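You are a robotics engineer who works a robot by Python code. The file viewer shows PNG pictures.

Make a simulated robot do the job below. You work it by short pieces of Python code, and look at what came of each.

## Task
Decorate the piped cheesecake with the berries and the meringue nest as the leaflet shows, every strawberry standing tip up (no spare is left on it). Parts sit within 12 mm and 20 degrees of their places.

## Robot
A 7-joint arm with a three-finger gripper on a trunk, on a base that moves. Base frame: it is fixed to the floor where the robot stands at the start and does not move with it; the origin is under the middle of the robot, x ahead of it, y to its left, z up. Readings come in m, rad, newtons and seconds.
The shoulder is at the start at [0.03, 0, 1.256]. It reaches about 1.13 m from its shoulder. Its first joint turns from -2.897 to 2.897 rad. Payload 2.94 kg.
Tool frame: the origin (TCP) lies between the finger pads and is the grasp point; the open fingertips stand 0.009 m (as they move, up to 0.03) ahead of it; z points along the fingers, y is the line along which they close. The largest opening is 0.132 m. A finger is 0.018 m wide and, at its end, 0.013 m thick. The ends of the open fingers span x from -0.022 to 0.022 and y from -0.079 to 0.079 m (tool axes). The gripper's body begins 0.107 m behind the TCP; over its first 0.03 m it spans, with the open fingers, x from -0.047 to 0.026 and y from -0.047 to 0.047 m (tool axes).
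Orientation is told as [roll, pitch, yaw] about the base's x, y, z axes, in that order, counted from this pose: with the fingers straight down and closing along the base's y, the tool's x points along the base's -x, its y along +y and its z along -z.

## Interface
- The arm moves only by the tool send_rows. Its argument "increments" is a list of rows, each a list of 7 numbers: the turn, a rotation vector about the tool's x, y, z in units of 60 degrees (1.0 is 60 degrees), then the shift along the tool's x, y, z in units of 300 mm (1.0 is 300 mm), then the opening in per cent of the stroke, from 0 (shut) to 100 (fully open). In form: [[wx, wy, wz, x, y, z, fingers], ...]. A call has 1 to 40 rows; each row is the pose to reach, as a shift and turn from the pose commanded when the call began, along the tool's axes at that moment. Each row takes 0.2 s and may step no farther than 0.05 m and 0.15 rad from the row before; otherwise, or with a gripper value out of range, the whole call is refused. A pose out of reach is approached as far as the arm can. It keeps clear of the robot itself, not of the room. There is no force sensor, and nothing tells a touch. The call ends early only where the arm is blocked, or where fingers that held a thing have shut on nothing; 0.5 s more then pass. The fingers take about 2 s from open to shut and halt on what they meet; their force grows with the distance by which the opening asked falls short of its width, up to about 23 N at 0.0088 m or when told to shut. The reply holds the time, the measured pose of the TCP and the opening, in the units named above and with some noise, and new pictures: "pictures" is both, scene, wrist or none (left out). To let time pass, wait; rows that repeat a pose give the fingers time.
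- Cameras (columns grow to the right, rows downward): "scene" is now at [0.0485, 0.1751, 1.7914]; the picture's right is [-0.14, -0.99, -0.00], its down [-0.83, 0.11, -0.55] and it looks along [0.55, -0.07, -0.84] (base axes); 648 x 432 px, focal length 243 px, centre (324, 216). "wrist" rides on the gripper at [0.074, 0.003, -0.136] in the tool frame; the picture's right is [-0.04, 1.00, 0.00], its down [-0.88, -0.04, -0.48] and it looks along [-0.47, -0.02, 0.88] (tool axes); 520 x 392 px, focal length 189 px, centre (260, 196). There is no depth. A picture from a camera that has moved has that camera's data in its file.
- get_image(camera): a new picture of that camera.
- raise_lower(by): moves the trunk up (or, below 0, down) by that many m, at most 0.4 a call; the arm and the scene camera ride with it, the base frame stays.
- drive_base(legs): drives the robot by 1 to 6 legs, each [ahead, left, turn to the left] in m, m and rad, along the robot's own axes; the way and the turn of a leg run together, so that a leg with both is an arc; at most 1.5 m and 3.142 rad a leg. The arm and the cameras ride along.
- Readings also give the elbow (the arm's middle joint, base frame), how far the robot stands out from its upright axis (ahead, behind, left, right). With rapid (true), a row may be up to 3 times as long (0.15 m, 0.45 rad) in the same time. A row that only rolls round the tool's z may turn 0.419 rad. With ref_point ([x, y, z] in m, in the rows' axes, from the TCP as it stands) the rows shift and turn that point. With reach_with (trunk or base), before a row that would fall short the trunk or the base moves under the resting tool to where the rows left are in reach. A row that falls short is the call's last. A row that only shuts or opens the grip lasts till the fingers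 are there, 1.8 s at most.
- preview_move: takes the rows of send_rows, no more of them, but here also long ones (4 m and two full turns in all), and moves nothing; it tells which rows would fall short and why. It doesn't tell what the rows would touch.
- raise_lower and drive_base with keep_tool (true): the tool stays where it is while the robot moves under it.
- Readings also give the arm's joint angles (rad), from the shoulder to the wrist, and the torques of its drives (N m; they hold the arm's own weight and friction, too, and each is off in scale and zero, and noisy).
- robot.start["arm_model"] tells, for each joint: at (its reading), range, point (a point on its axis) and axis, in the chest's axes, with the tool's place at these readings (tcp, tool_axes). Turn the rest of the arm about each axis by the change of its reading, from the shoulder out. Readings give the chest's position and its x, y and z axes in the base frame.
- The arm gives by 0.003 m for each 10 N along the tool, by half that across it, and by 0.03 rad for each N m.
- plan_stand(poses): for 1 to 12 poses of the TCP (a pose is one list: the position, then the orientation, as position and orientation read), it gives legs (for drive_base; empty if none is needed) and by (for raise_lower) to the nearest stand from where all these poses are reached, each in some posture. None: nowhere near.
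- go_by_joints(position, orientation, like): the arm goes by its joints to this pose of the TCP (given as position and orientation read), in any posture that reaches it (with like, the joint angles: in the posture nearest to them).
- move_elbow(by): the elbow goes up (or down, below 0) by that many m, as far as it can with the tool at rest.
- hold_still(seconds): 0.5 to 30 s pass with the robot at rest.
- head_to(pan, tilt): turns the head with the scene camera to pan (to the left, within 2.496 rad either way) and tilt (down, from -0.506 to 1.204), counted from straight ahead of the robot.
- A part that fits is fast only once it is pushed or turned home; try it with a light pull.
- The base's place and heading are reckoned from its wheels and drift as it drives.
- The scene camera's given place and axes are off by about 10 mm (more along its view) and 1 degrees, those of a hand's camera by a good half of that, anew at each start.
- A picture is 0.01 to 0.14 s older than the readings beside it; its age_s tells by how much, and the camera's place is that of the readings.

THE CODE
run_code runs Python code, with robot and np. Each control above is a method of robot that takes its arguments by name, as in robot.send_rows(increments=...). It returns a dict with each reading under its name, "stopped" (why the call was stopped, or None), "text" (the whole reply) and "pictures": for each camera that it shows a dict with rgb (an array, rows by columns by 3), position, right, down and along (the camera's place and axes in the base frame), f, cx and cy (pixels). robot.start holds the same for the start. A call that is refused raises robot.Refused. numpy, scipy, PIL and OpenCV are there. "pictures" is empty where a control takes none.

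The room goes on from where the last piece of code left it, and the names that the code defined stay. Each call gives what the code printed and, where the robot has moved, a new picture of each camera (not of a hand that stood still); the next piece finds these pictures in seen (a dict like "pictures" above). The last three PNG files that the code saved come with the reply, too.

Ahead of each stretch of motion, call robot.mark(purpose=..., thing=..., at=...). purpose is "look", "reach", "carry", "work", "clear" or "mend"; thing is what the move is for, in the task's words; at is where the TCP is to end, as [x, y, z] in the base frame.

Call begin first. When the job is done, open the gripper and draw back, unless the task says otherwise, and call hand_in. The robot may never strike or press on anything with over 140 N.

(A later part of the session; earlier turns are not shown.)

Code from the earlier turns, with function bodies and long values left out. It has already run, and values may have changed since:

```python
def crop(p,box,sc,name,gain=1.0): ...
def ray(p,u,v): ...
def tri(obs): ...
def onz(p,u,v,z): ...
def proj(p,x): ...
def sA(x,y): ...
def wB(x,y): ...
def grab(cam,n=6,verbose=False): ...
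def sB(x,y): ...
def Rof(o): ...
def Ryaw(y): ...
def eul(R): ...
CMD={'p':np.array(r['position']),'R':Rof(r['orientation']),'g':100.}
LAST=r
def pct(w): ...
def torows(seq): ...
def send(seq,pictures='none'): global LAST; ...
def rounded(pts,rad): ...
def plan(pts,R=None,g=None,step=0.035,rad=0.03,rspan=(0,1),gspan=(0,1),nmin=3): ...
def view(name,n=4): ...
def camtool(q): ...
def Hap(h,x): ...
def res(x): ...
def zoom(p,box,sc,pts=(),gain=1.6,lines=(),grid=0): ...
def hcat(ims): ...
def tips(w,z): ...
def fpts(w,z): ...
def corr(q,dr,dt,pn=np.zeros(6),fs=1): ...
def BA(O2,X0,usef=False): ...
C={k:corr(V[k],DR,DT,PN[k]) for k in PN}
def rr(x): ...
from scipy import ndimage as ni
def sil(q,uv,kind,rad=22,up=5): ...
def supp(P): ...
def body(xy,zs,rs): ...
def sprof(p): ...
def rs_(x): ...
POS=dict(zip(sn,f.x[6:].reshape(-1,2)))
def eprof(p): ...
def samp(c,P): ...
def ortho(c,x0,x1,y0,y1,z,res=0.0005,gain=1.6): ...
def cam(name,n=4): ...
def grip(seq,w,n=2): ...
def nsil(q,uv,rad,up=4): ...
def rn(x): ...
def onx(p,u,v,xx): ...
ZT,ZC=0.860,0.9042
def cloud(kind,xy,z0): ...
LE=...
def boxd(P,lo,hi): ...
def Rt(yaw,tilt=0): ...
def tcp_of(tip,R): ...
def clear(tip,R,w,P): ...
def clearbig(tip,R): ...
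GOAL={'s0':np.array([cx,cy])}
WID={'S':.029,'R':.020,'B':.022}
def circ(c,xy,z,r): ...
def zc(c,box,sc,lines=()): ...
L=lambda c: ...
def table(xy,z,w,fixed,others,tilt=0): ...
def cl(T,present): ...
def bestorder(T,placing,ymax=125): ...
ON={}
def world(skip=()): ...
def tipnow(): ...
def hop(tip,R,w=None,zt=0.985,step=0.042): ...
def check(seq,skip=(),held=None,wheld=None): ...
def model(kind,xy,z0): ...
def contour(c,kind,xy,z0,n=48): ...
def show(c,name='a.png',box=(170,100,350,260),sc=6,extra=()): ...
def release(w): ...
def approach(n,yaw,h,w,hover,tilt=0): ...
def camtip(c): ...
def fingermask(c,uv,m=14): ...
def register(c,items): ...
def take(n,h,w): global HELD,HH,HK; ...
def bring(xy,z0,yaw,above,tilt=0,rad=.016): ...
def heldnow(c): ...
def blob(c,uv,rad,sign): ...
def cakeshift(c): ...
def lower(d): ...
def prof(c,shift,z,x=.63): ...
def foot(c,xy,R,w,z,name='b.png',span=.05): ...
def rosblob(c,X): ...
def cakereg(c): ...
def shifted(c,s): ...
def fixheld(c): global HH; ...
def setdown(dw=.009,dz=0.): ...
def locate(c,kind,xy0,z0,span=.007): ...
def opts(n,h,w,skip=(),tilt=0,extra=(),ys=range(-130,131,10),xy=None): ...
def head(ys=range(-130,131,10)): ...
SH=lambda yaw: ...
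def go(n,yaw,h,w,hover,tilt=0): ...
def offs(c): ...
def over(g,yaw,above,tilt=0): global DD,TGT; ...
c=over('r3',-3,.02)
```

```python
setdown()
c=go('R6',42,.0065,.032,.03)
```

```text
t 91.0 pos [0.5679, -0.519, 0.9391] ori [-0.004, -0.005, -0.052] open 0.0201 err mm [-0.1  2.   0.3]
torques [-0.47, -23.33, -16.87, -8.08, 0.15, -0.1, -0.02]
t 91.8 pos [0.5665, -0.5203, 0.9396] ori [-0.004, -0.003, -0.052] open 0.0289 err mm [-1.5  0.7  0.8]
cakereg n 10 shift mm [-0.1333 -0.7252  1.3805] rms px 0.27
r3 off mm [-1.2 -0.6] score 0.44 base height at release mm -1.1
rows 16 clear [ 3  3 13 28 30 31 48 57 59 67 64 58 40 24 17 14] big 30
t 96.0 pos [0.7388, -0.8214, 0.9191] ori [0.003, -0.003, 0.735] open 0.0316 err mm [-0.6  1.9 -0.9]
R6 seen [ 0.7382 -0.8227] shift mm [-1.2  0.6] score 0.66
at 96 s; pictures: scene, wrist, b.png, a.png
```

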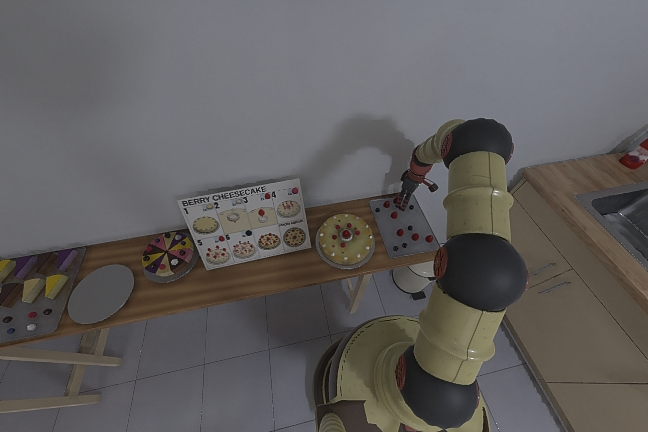

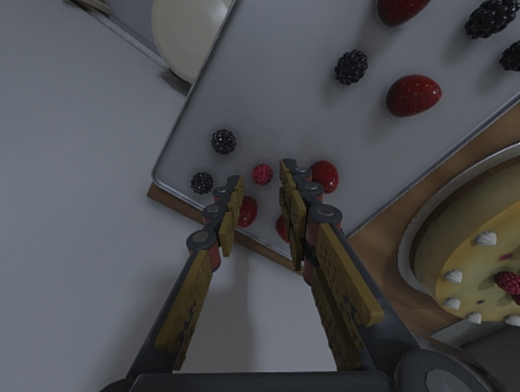

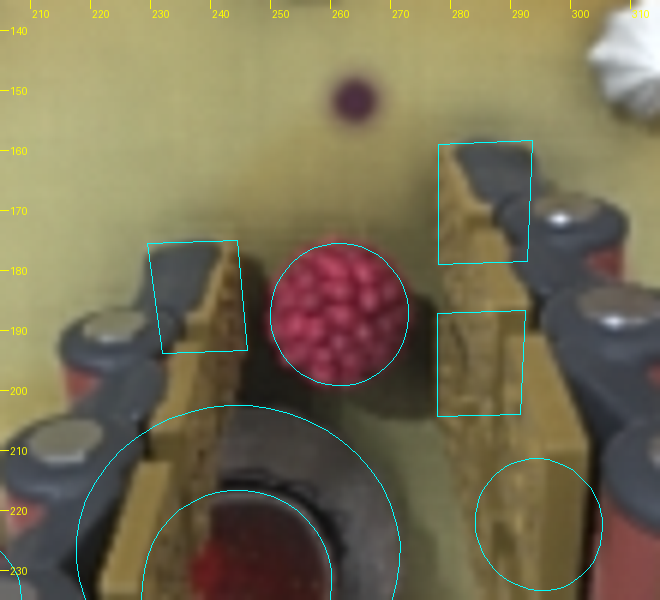

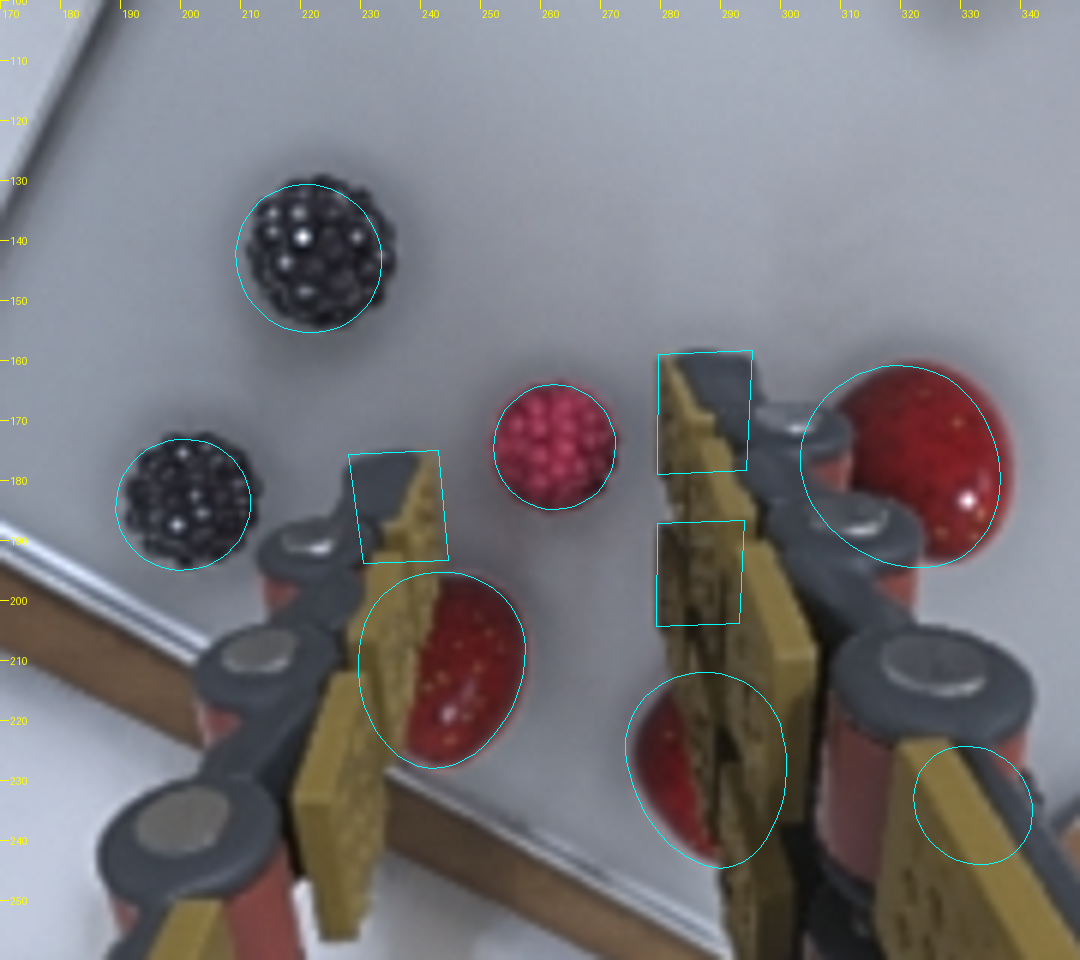

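```python
def fixheld(c,h0=None):
    global HH
    s=register(c,[(n[0],POS[n],ZT) for n in POS]);t,R=camtip(c)
    hr=(t[2]+LAST['position'][2]+CMD['R'][2,2]*.03)/2-ZT-.0004
    h=hr if s is None else .6*(t[2]-ZT-s[2])+.4*hr;b=t+R@HH
    xy,sc=locate(c,HK,b[:2],t[2]-h,.003);HH=R.T@(np.r_[xy,t[2]-h]-t);print('HH mm',HH*1000,round(sc,2))
take('R6',.0065,.016);fixheld(C['gR6'])
assert .0185<LAST['opening']<.023
c=over('r4',60,.02)
head()
for n in ['S1','S2','S3','S5']:opts(n,.011,.041)
for n in ['S6','S7']:opts(n,.012,.041,['S5'],tilt=8)
opts('S6',.012,.041,['S5','S7'],tilt=8)
SA=['s%d'%i for i in range(1,7)]
for g in SA:opts(g,.011,.039,extra=['r4']+SA)
```

```text
register n 3 shift mm [-1.8844  1.2387 -0.0555] rms px 0.45
t 97.9 pos [0.7381, -0.8234, 0.8954] ori [-0.001, 0.003, 0.737] open 0.0209 err mm [-0.5 -0.4 -0.7]
torques [-0.81, -35.04, -22.06, -11.68, 0.11, 0.02, 0.06]
base of berry from the tips (tool, mm) [-0.2647  0.1907  6.4984] score 0.5 tip z 0.8660767798682156
register n 4 shift mm [-0.5086  0.0532 -0.9377] rms px 0.25
HH mm [-0.4125  0.0558  6.342 ] 0.5
rows 15 clear [14 14 18 32 51 57 63 64 56 54 47 36 25 13 11] big 31
t 102.0 pos [0.5704, -0.5693, 0.9621] ori [0.001, 0.0, 1.046] open 0.0209 err mm [-1.4 -1.5  1.6]
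torques [-1.43, -23.03, -17.43, -9.01, 0.04, 0.1, 0.01]
cakereg n 8 shift mm [1.1538 0.8951 0.4869] rms px 0.45
held berry base [ 0.5709 -0.5689  0.9259] slip mm [0. 0.] score 0.57
to go mm [  1.0272   1.408  -21.6578] finger clearance when open 6.4
    -130 -120 -110 -100  -90  -80  -70  -60  -50  -40  -30  -20  -10    0   10   20   30   40   50   60   70   80   90  100  110  120  130
S1    4    4    4    5    9   13    9    4    3    4    4    4    4    4    3    3    4    4    5    7   11   13   12    8    4    4    4 
S2    1   -2   -2    0    2    2    1   -1   -2   -1    4    8    8    7    8   11   16   18   14    9    4    2    2    2    1    2    3 
S3    3    4    8   14   16   15   15   16   13   12   13   13   11    8    8    9    8    8   10    9   12   15   16   13    9    7    9 
S5   17   12   10   10   13   15   15   13   10   10   12   16   22   25   26   29   34   34   30   24   19   15   14   15   15   14   15 
S6    2*   2*   2*   2*   2*   2*   3*   4*   5*   6*   1*  -2*  -1*   2    4    4*   3*   0*  -1*   2*   4*   4*   4*   4*   4*   4*   4*
S7   -1*   2*   2*   2*   4*   7*   7*   7*   8*   8*   8*   6*   3    3    4    4    3*   3*   5*   3*   6*   8*   7*   6*   6*   6*   8*
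S6    2*   2*   2*   2*   2*   2*   3*   4*   5*   6*   7*   7*   6*   7    7    6*   8*   6*   6*   5*   4*   4*   4*   4*   4*   4*   4*
s1   -1*  -1*   1    4    7    6    3    1   -1   -1   -1   -1   -1   -1   -1   -1   -1    0    2    5    7    5    5    2    4    7    5*
s2   -1*  -1*  -1*  -1*  -1*  -1   -1   -1    1    4    7*   6*   3    1   -1   -1   -1*  -1*  -1*  -1   -1   -1   -1    0    2    5    7 
s3    6    7    5    2   -1   -1   -1   -1   -1   -1   -1   -1   -1   -1    1    4    7    6    3    1   -1   -1   -1   -1   -1   -1   -1 
s4    2    5    7    3    2    3    5    7    5    2   -1   -1   -1   -1   -1   -1   -1   -1   -1   -1    1    4    7    6    3    1   -1 
s5   -1   -1   -1   -1   -1    0    2    5    7    4    4    3    5    7    5    2   -1   -1   -1   -1   -1   -1   -1   -1   -1   -1    1 
s6    3    1   -1   -1   -1   -1   -1   -1   -1   -1   -1    0    2    5    7    5    4    3    4    7    5    2   -1   -1   -1   -1   -1
at 102 s; pictures: scene, wrist, a.png
```

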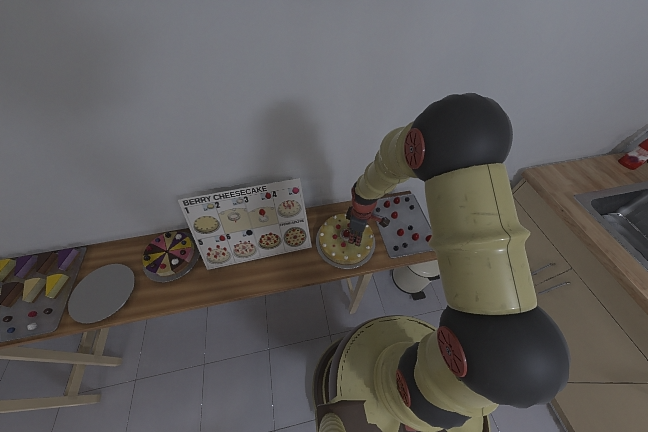

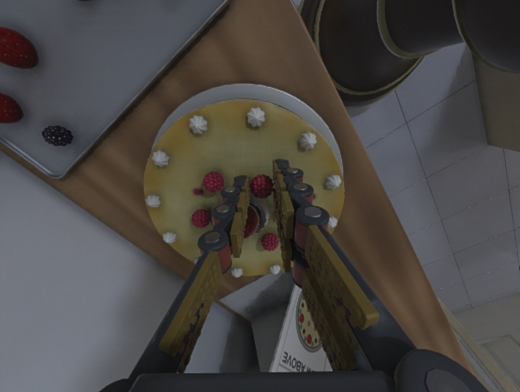

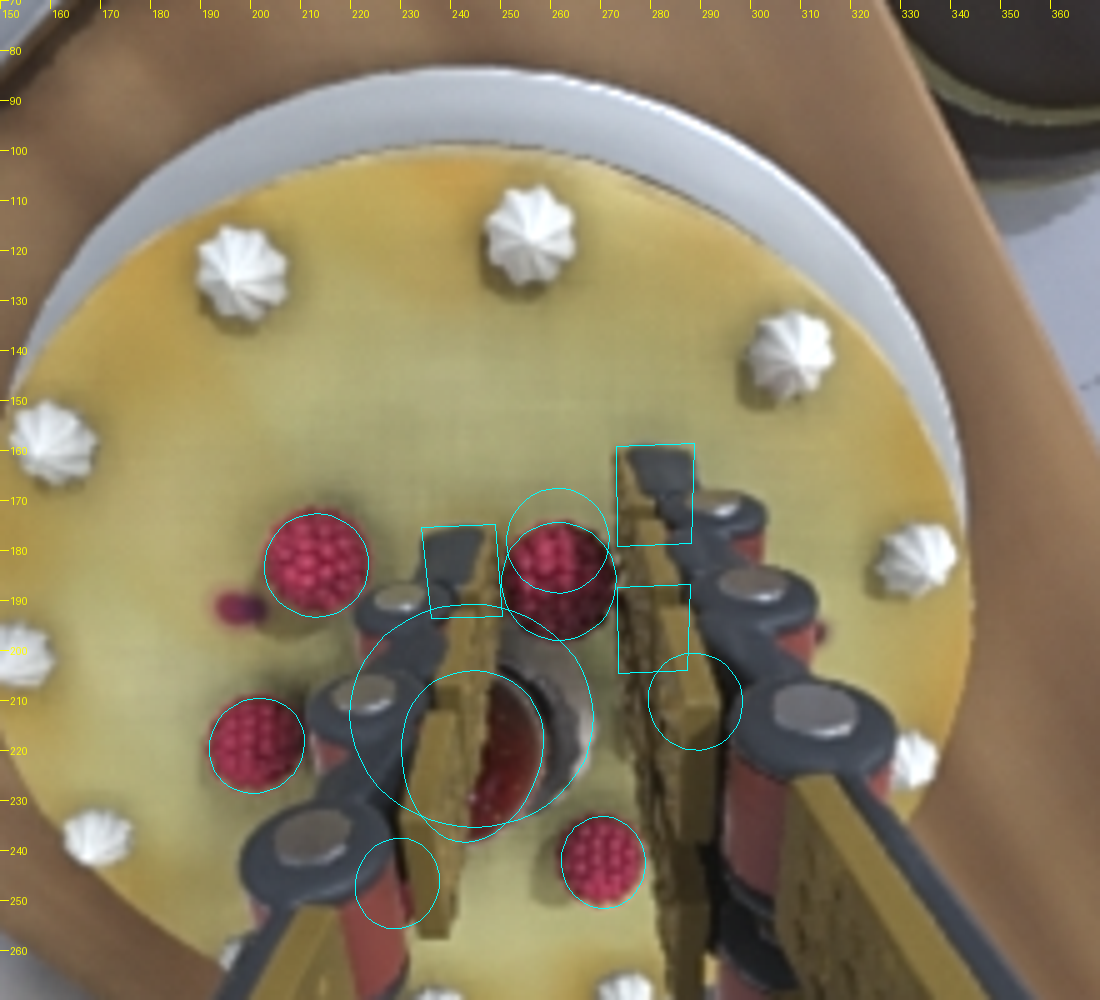

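```python
setdown()
c=go('S1',80,.012,.042,.044)
take('S1',.012,.025);fixheld(C['gS1'])
assert .027<LAST['opening']<.033
c=over('s4',90,.02)
bs=[k for k in C if k[0]=='b']
hcat([zoom(C[k],(0,0,520,392),1.5,lines=[proj(C[k],LE[:42])]) for k in (bs[1],bs[3])]).save('c.png')
```

```text
t 103.0 pos [0.5727, -0.5675, 0.9399] ori [0.001, 0.001, 1.046] open 0.0209 err mm [-0.1 -1.1  1. ]
torques [-1.3, -23.72, -17.89, -8.48, 0.03, -0.06, 0.08]
t 104.0 pos [0.5723, -0.567, 0.9394] ori [0.001, 0.001, 1.046] open 0.0299 err mm [-0.5 -0.6  0.5]
cakereg n 7 shift mm [ 0.204  -0.4402 -0.0588] rms px 0.19
r4 off mm [-0.6 -0.4] score 0.43 base height at release mm -1.8
rows 15 clear [ 4  4 14 32 53 62 65 75 69 65 63 49 30 19 16] big 144
t 108.3 pos [0.5685, -0.8885, 0.9332] ori [0.0, -0.004, 1.395] open 0.0421 err mm [-0.3  0.1 -0.8]
S1 seen [ 0.5692 -0.8864] shift mm [0.4 2.2] score 0.41
register n 5 shift mm [0.0545 2.6911 1.1702] rms px 0.35
t 110.8 pos [0.568, -0.8864, 0.9026] ori [0.001, -0.005, 1.395] open 0.0299 err mm [-0.1  1.5  0.1]
torques [-1.22, -28.64, -19.55, -10.05, 0.07, 0.0, 0.09]
base of berry from the tips (tool, mm) [ 0.4766 -0.0589 11.9993] score 0.21 tip z 0.8725892692004231
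register n 5 shift mm [-0.3966  0.7023  0.138 ] rms px 0.4
HH mm [ 0.6742 -0.093  12.3472] 0.21
rows 16 clear [17 18 25 35 46 51 59 72 75 56 50 51 46 27 16 13] big 144
t 115.0 pos [0.5232, -0.5461, 0.9674] ori [-0.002, 0.004, 1.572] open 0.0299 err mm [0.1 0.4 0.9]
torques [-0.44, -20.38, -17.06, -8.24, 0.12, -0.05, 0.08]
cakereg n 11 shift mm [ 1.6383 -0.5834  0.06  ] rms px 0.46
held berry base [ 0.5229 -0.5472  0.9242] slip mm [-0.2  0. ] score 0.29
to go mm [  0.2701   0.0473 -19.9635] finger clearance when open 7.4
at 115 s; pictures: scene, wrist, b.png, a.png, c.png
```

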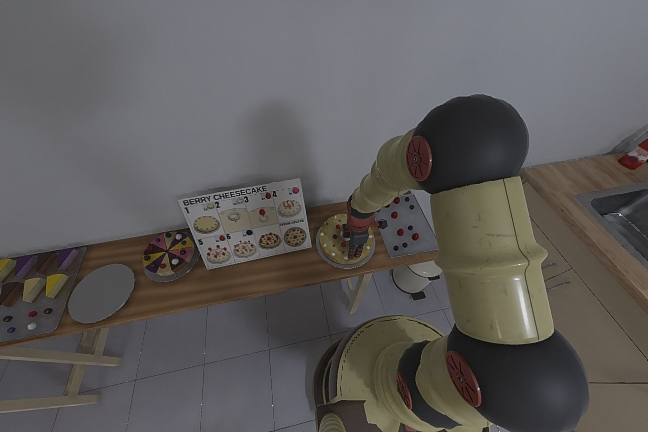

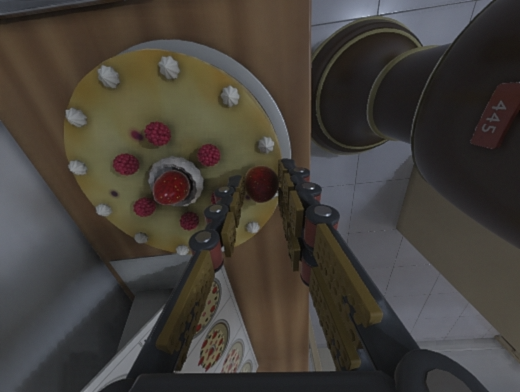

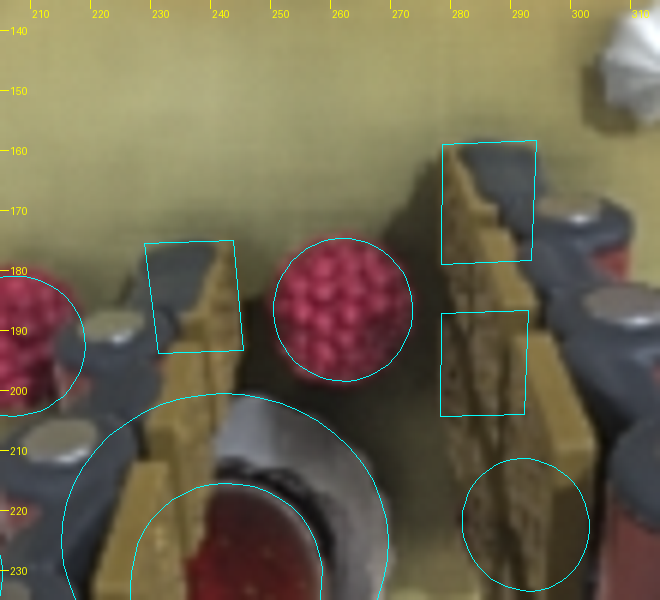

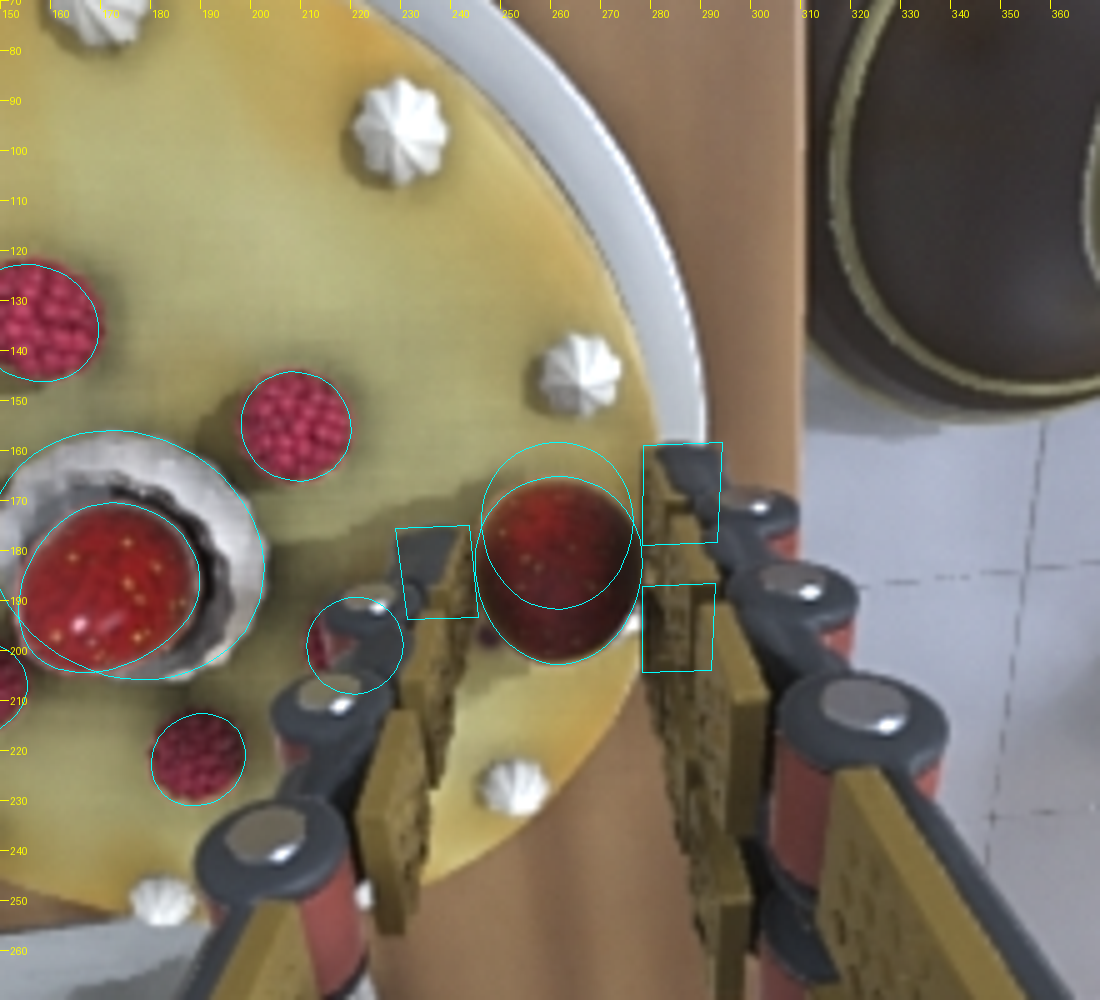

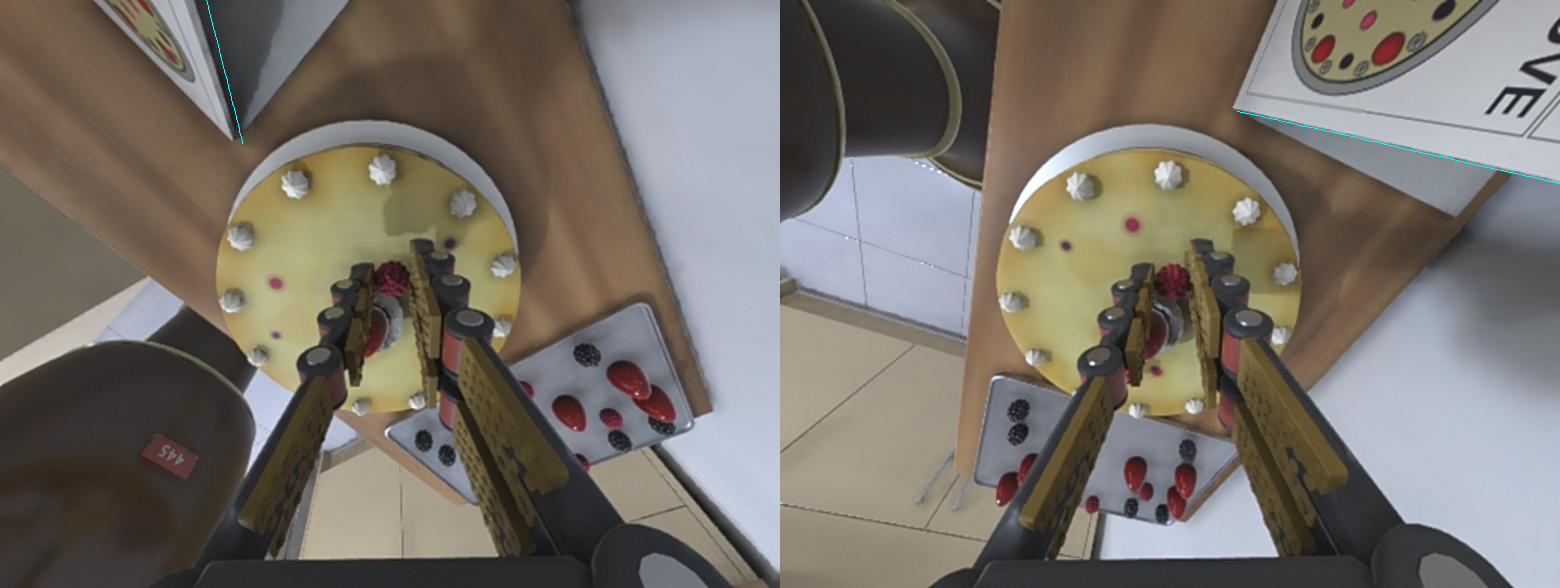

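```python
_check=check
def check(*a,**k):
    m=_check(*a,**k);assert m>1.0,'path too close';return m
_setdown=setdown
def setdown(dw=.009,nom=-.0203):
    DD[2]=.5*DD[2]+.5*nom;assert np.abs(DD[:2]).max()<.005;_setdown(dw)
setdown()
c=go('S3',85,.012,.042,.044)
take('S3',.012,.025);fixheld(C['gS3'])
assert .027<LAST['opening']<.033
c=over('s1',70,.02)
```

```text
t 116.1 pos [0.5235, -0.5468, 0.9466] ori [-0.002, 0.004, 1.572] open 0.0299 err mm [ 0.2 -0.3  0.2]
torques [-0.41, -20.34, -16.84, -8.26, 0.05, -0.04, 0.06]
t 117.1 pos [0.5229, -0.5462, 0.9487] ori [0.0, 0.006, 1.572] open 0.0391 err mm [-0.4  0.3  2.3]
cakereg n 11 shift mm [0.8162 1.2477 1.2625] rms px 0.32
s4 off mm [-1.8 -1.8] score 0.2 base height at release mm 0.7
rows 12 clear [ 2  4 14 31 42 57 60 73 56 34 20 16] big 138
t 120.7 pos [0.6135, -0.7773, 0.935] ori [-0.002, 0.001, 1.488] open 0.042 err mm [-0.6 -0.3  1. ]
S3 seen [ 0.6137 -0.776 ] shift mm [-0.4  1. ] score 0.43
register n 7 shift mm [-0.4065  1.3952  1.0341] rms px 0.17
t 123.2 pos [0.6144, -0.7754, 0.9026] ori [0.001, -0.002, 1.487] open 0.03 err mm [1.  0.4 1.2]
torques [-0.89, -27.98, -18.89, -9.58, 0.13, -0.04, 0.06]
base of berry from the tips (tool, mm) [ 0.0322  0.1982 11.9997] score 0.26 tip z 0.8730606400614126
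register n 7 shift mm [-0.0061  0.5409  1.1196] rms px 0.39
HH mm [ 0.6458  0.346  12.1361] 0.25
rows 13 clear [20 21 30 50 81 58 44 45 45 44 31 17 13] big 46
t 127.0 pos [0.6999, -0.5319, 0.9662] ori [0.001, 0.001, 1.224] open 0.03 err mm [-0.3  1.5 -0.1]
torques [-1.58, -29.79, -20.65, -10.99, 0.01, 0.07, 0.08]
cakereg n 8 shift mm [ 1.4494 -1.1505  0.6695] rms px 0.4
held berry base [ 0.6984 -0.534   0.925 ] slip mm [-0.6  0. ] score 0.26
to go mm [  1.2636   0.1195 -20.7654] finger clearance when open 9.0
at 127 s; pictures: scene, wrist, b.png, a.png
```

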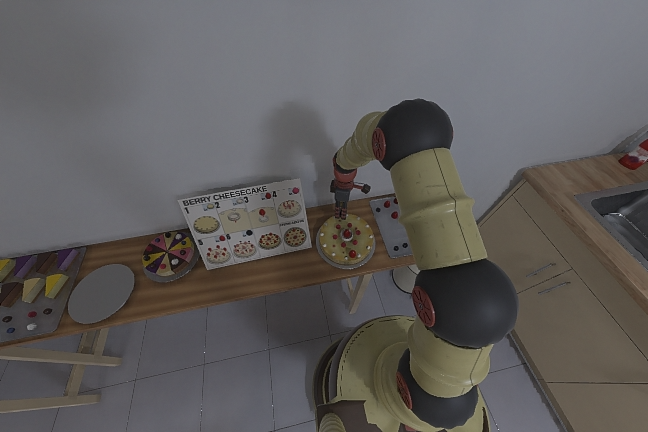

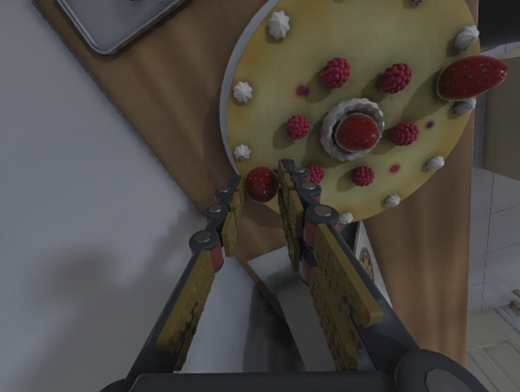

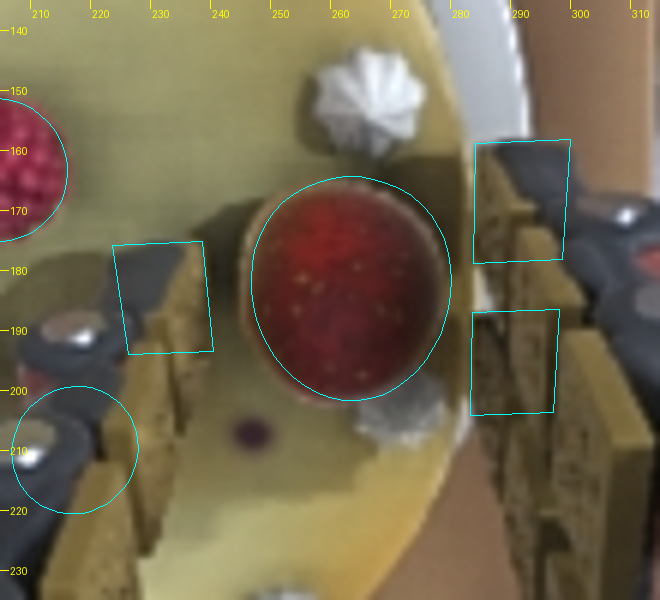

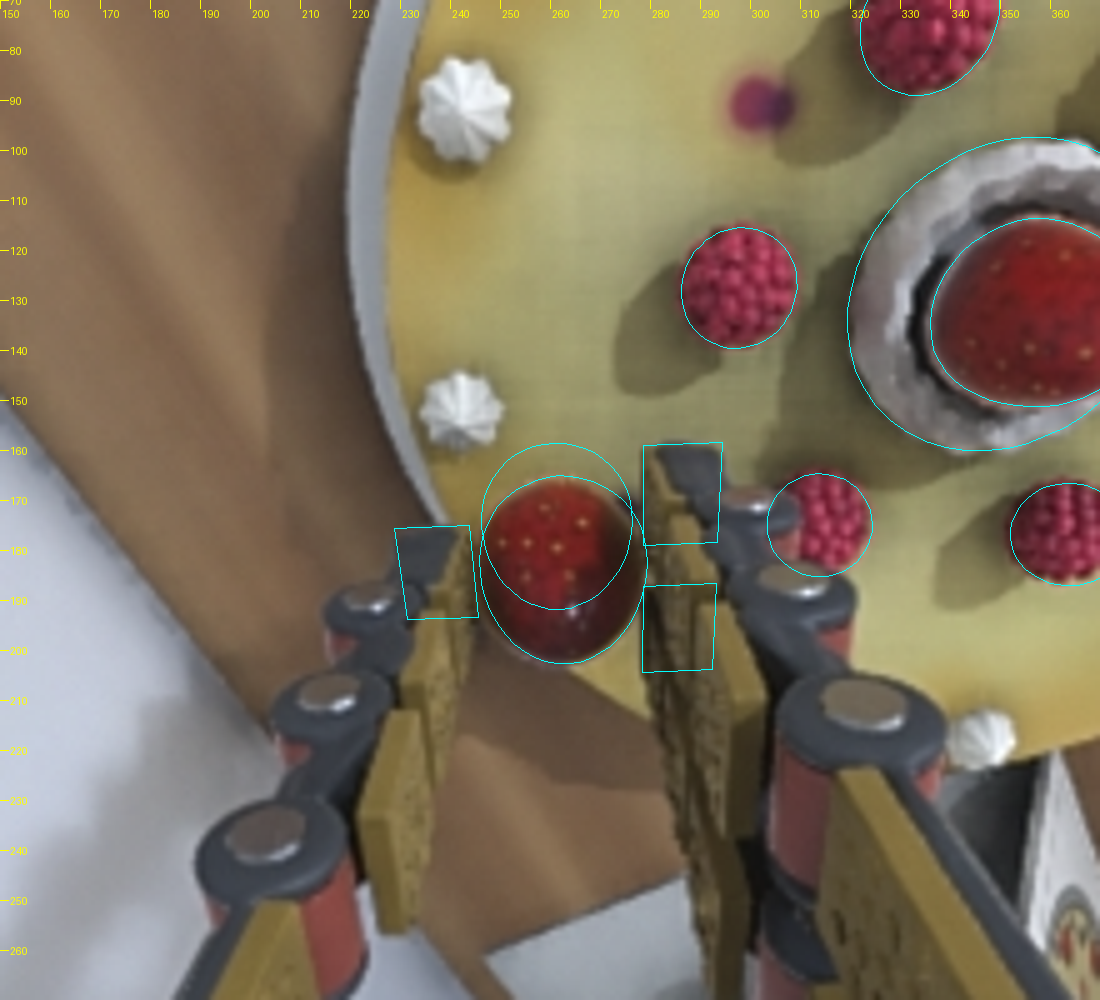

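```python
def locate(c,kind,xy0,z0,span=.007):
    I=c['rgb'];xy0=np.array(xy0,float)
    if kind in 'SR':G=np.log((I[...,1]+8.)/(I[...,0]+8.))+.25*np.log(I[...,1]+25.)
    elif kind=='B':G=np.log(I[...,1]+25.)+np.log((I[...,1]+10.)/(I[...,2]+10.))
    else:G=np.log(I[...,1]+25.)
    a,b=(0.6,2.6) if kind=='S' else (1.2,1.2)
    for sp,st_ in [(span,.001),(.0012,.0002)]:
        P,N=contour(c,kind,xy0,z0);X0=np.r_[xy0,z0+.013];u0=proj(c,X0);best=(-1e9,)
        for dx in np.arange(-sp,sp+1e-9,st_):
            for dy in np.arange(-sp,sp+1e-9,st_):
                Q=P+proj(c,X0+[dx,dy,0])-u0;g=lambda A:ni.map_coordinates(G,[A[:,1]-.5,A[:,0]-.5],order=1,mode='nearest')
                sc=np.sqrt(np.clip(g(Q+a*N)-g(Q-b*N),0,.8)).mean()**2
                if sc>best[0]:best=(sc,dx,dy)
        xy0=xy0+best[1:]
    return xy0,best[0]
cc=shifted(C['rels4'],cakereg(C['rels4']));xy,sc=locate(cc,'S',GOAL['s4'],ZC);print((xy-GOAL['s4'])*1000,sc);ON['s4']=('S',xy,ZC)
DD[0]=.0004
setdown()
c=go('S2',38,.012,.042,.044)
take('S2',.012,.025);fixheld(C['gS2'])
assert .027<LAST['opening']<.033
c=over('s3',32,.02)
```

```text
cakereg n 11 shift mm [0.8162 1.2477 1.2625] rms px 0.32
[ 0.  -0.6] 0.3878204628719681
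t 128.1 pos [0.6989, -0.5333, 0.9456] ori [0.001, 0.001, 1.224] open 0.03 err mm [-1.7 -0.  -0.2]
torques [-1.32, -31.06, -19.84, -10.75, 0.09, -0.04, 0.03]
t 128.8 pos [0.6987, -0.5331, 0.9461] ori [0.001, 0.003, 1.224] open 0.0387 err mm [-1.9  0.2  0.3]
cakereg n 7 shift mm [-0.1305  0.4926  0.5745] rms px 0.41
s1 off mm [ 0.2 -0.6] score 0.41 base height at release mm 0.6
rows 14 clear [ 3  5 13 31 45 54 57 61 87 68 53 32 20 16] big 46
t 132.6 pos [0.5864, -0.8358, 0.9341] ori [0.003, -0.002, 0.666] open 0.0421 err mm [ 1.7 -1.8  0.1]
S2 seen [ 0.5845 -0.831 ] shift mm [-0.2  3. ] score 0.74
t 134.7 pos [0.5827, -0.8312, 0.9019] ori [0.004, -0.002, 0.666] open 0.0297 err mm [-0.7 -0.9  0.5]
torques [-0.23, -27.79, -19.12, -9.73, 0.12, -0.04, 0.03]
base of berry from the tips (tool, mm) [-0.183  -0.0179 11.9999] score 0.56 tip z 0.8723748092610294
register n 3 shift mm [ 1.2677 -0.4627  0.5019] rms px 0.11
HH mm [ 0.0984 -0.0517 11.8183] 0.55
rows 16 clear [19 20 24 39 61 68 67 47 45 38 31 32 42 28 16 13] big 76
t 139.1 pos [0.5611, -0.4677, 0.9658] ori [-0.001, 0.0, 0.561] open 0.0297 err mm [-0.5 -0.4 -0.2]
torques [-0.76, -23.05, -17.82, -8.73, 0.06, 0.06, 0.08]
cakereg n 9 shift mm [-0.4221  0.349   0.6789] rms px 0.4
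held berry base [ 0.5609 -0.4673  0.9232] slip mm [-0.4  0.4] score 0.59
to go mm [  0.6086  -0.1688 -19.0084] finger clearance when open 7.5
at 139 s; pictures: scene, wrist, b.png, a.png
```

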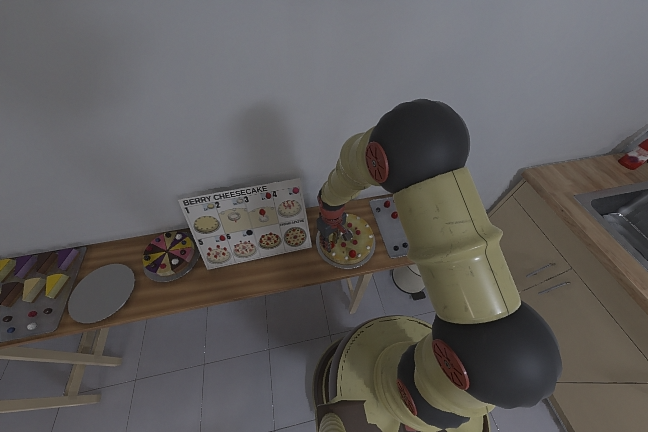

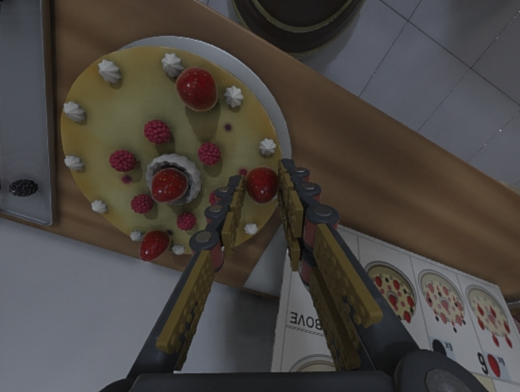

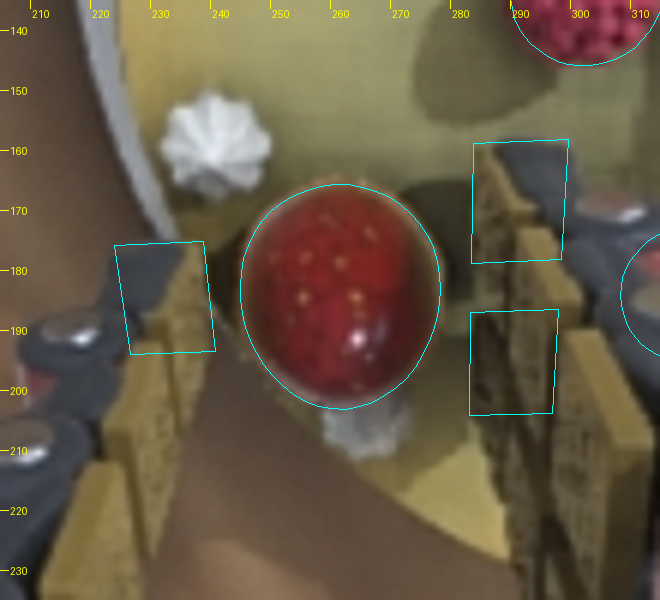

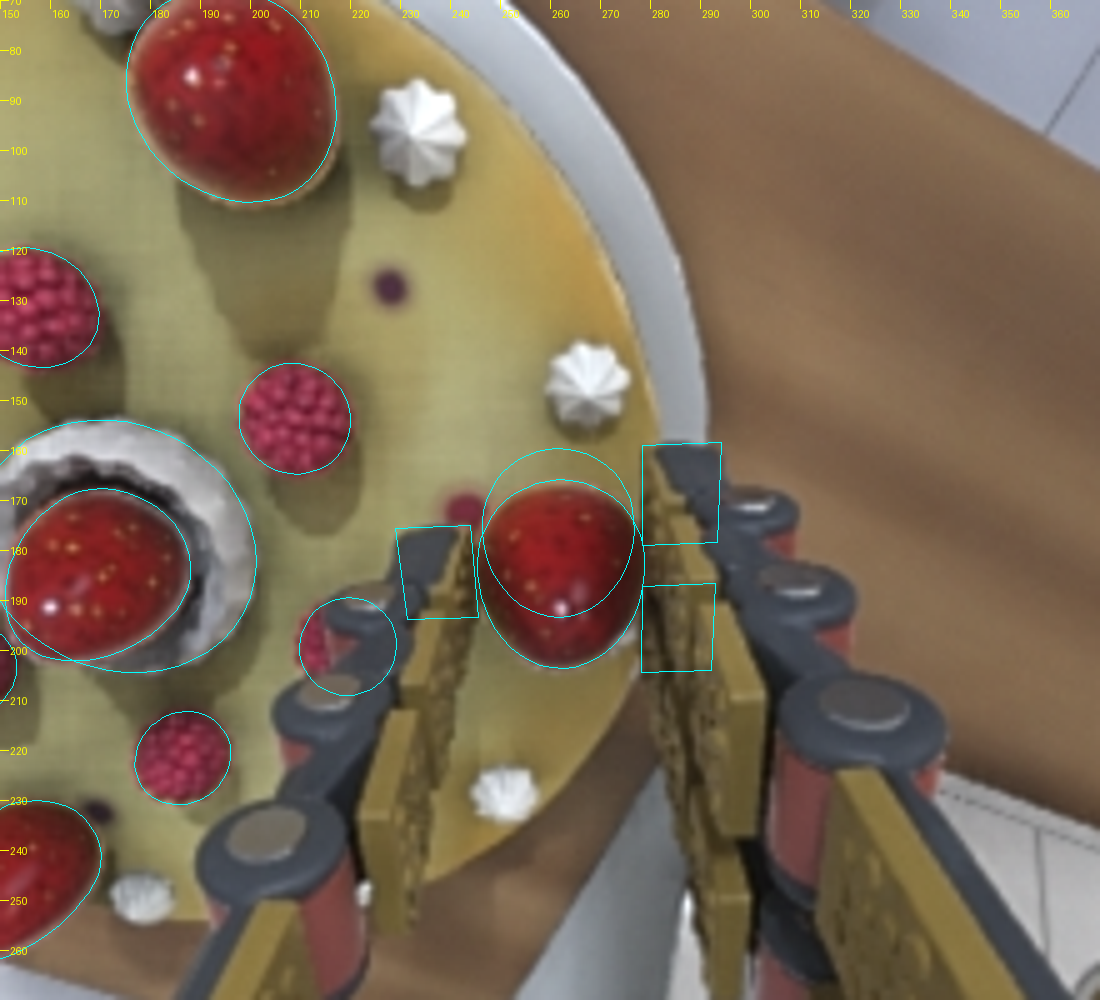

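```python
setdown()
c=go('S5',5,.012,.043,.044)
take('S5',.012,.025);fixheld(C['gS5'])
assert .027<LAST['opening']<.033
c=over('s2',-28,.02)
ys=range(-20,31,5);head(ys)
for tl in (8,11):
    opts('S7',.0125,.040,tilt=tl,ys=ys);opts('S6',.0125,.040,['S7'],tilt=tl,ys=ys)
    opts('s6',.0125,.039,tilt=tl,ys=ys,extra=['s2']);opts('s5',.0125,.039,tilt=tl,ys=ys,extra=['s2','s6'])
    print([round(1000*clearbig(np.r_[POS[n],ZT+.012],Rt(np.radians(5),np.radians(tl)))) for n in ('S7','S6','B6')])
```

```text
t 140.2 pos [0.562, -0.4676, 0.9453] ori [-0.002, 0.002, 0.561] open 0.0297 err mm [-0.2 -0.1 -1.1]
torques [-1.38, -24.28, -17.96, -8.68, 0.09, -0.06, 0.08]
t 141.2 pos [0.5615, -0.4681, 0.947] ori [-0.001, 0.002, 0.563] open 0.0389 err mm [-0.7 -0.6  0.6]
cakereg n 10 shift mm [1.3099 0.195  0.8272] rms px 0.38
s3 off mm [-1.2 -0.4] score 0.54 base height at release mm -0.1
rows 15 clear [ 3  4 11 25 30 27 26 43 52 54 62 49 30 20 17] big 67
t 145.4 pos [0.7025, -0.7792, 0.934] ori [0.002, -0.002, 0.093] open 0.042 err mm [-0.9 -0.5  0. ]
S5 seen [ 0.7024 -0.7783] shift mm [-1.   0.4] score 0.72
t 147.4 pos [0.7028, -0.7768, 0.9032] ori [0.003, -0.001, 0.093] open 0.0295 err mm [-0.8  0.5  1.1]
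torques [-0.72, -32.19, -20.19, -11.12, 0.1, 0.01, 0.04]
base of berry from the tips (tool, mm) [-0.7231 -0.2184 12.0011] score 0.57 tip z 0.8734825289357135
HH mm [-0.3228 -0.1832 12.9415] 0.57
rows 15 clear [27 28 33 45 62 69 50 43 37 29 31 41 29 16 13] big 18
t 151.5 pos [0.6501, -0.4608, 0.9672] ori [0.002, 0.001, -0.489] open 0.0295 err mm [ 0.5 -0.3  0.1]
torques [-0.93, -28.28, -19.68, -10.76, -0.02, -0.17, 0.09]
cakereg n 6 shift mm [-0.1574 -2.2764  0.059 ] rms px 0.46
held berry base [ 0.6505 -0.4597  0.9255] slip mm [0.2 0.2] score 0.57
to go mm [ -0.7541  -1.0443 -21.2874] finger clearance when open 8.7
     -20  -15  -10   -5    0    5   10   15   20   25   30
S7    6*   4    3    3    4    4    5    5    5    4    4*
S6    8*   7*   6*   7*   7    7    7    6*   6*   7*   8*
s6    0    1    3    4    5    6    8    6    4    3    4 
s5    4    4    6    8    9    8    6    5    3    2    1 
[37, 27, 29]
S7    6    4    3    3    4    4    5    5    5    4    3 
S6    8*   7*   6    7    7    7    7    6    6    7*   8*
s6    0    1    2    4    5    6    7    6    4    3    3 
s5    4    5    6    8    9    8    6    4    2    1    0 
[43, 33, 35]
at 151 s; pictures: scene, wrist, b.png, a.png
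```

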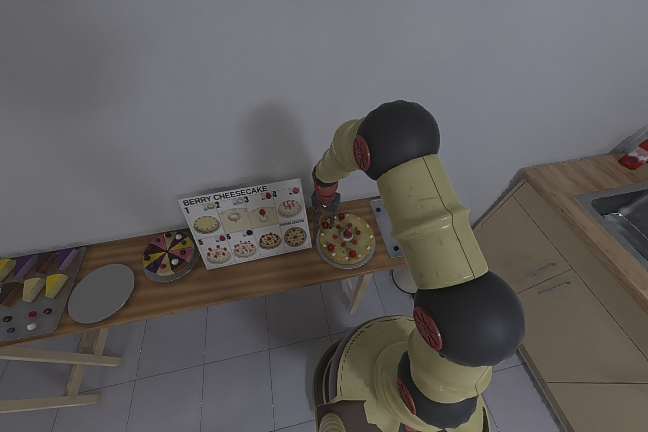

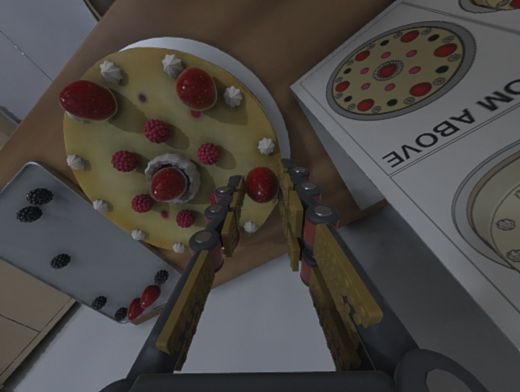

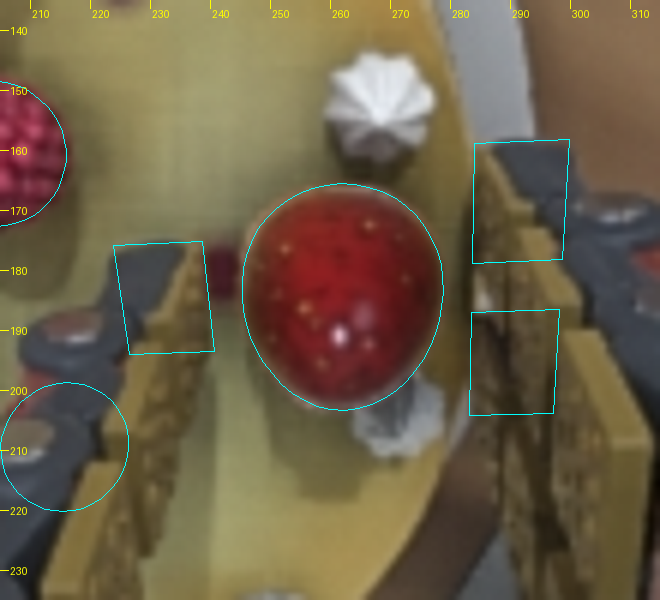

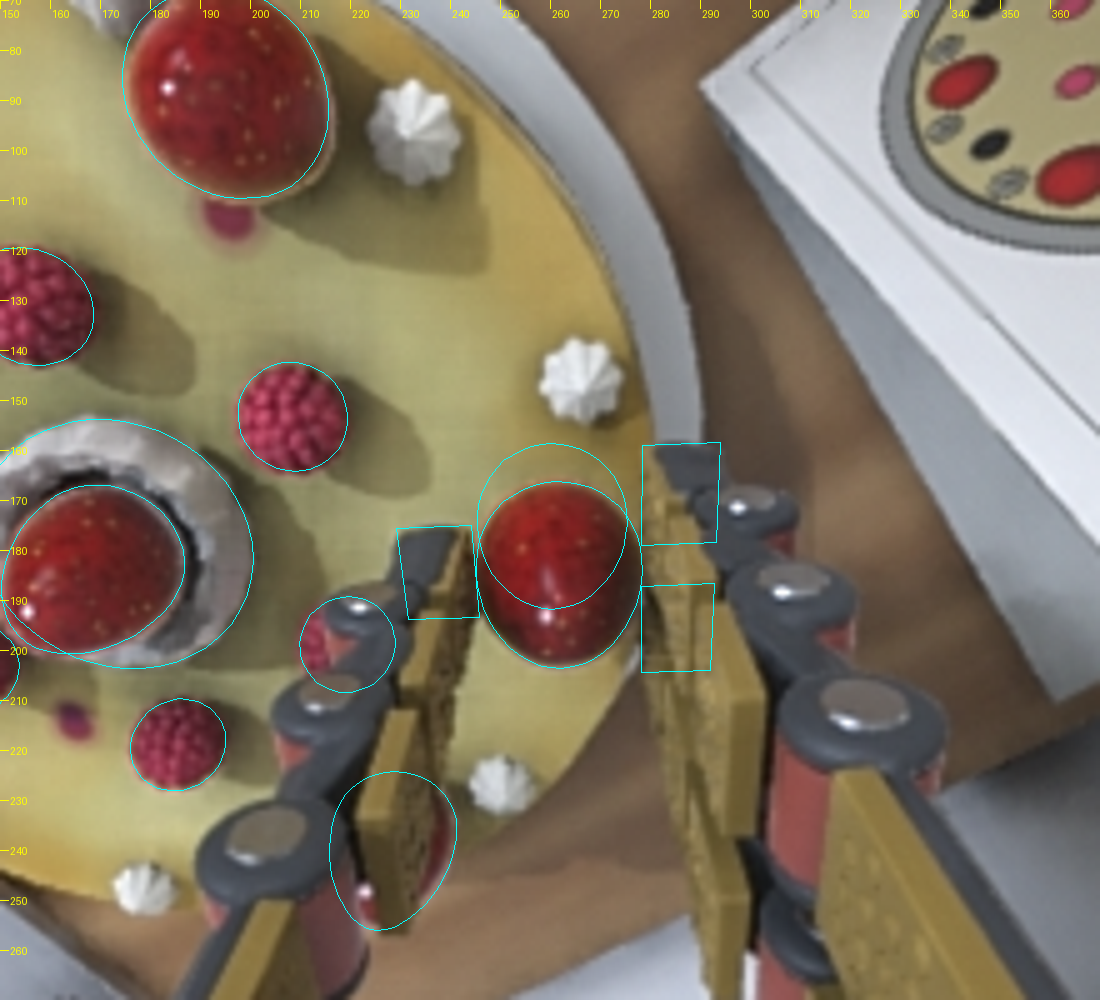

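```python
setdown()
print(robot.preview_move(increments=torows(hop(np.r_[POS['S7'],ZT+.012],Rt(np.radians(10),np.radians(8)),.04)))['text'])
c=go('S7',10,.0125,.040,.046,tilt=8);print(LAST['joint torques'])
```

```text
t 152.5 pos [0.6496, -0.4625, 0.9478] ori [0.002, 0.001, -0.489] open 0.0295 err mm [ 0.8 -1.   1.5]
torques [-0.46, -28.39, -19.22, -9.64, 0.16, -0.13, 0.02]
t 153.5 pos [0.6475, -0.462, 0.9464] ori [0.0, 0.001, -0.489] open 0.0389 err mm [-1.3 -0.5  0.1]
cakereg n 7 shift mm [-1.1492 -0.1286 -0.2575] rms px 0.48
s2 off mm [-1.8 -1. ] score 0.51 base height at release mm -0.3
every row is in reach
rows 14 clear [ 3  5 13 28 37 32 33 53 57 64 52 32 20 16] big 19
t 157.6 pos [0.7626, -0.7632, 0.936] ori [0.003, -0.137, 0.172] open 0.0389 err mm [ 0.1 -1.   0.3]
S7 seen [ 0.7662 -0.7608] shift mm [-0.4  0.6] score 0.75
[-1.18, -33.68, -20.89, -11.99, 0.33, -0.37, 0.11]
at 158 s; pictures: scene, wrist, b.png, a.png
```

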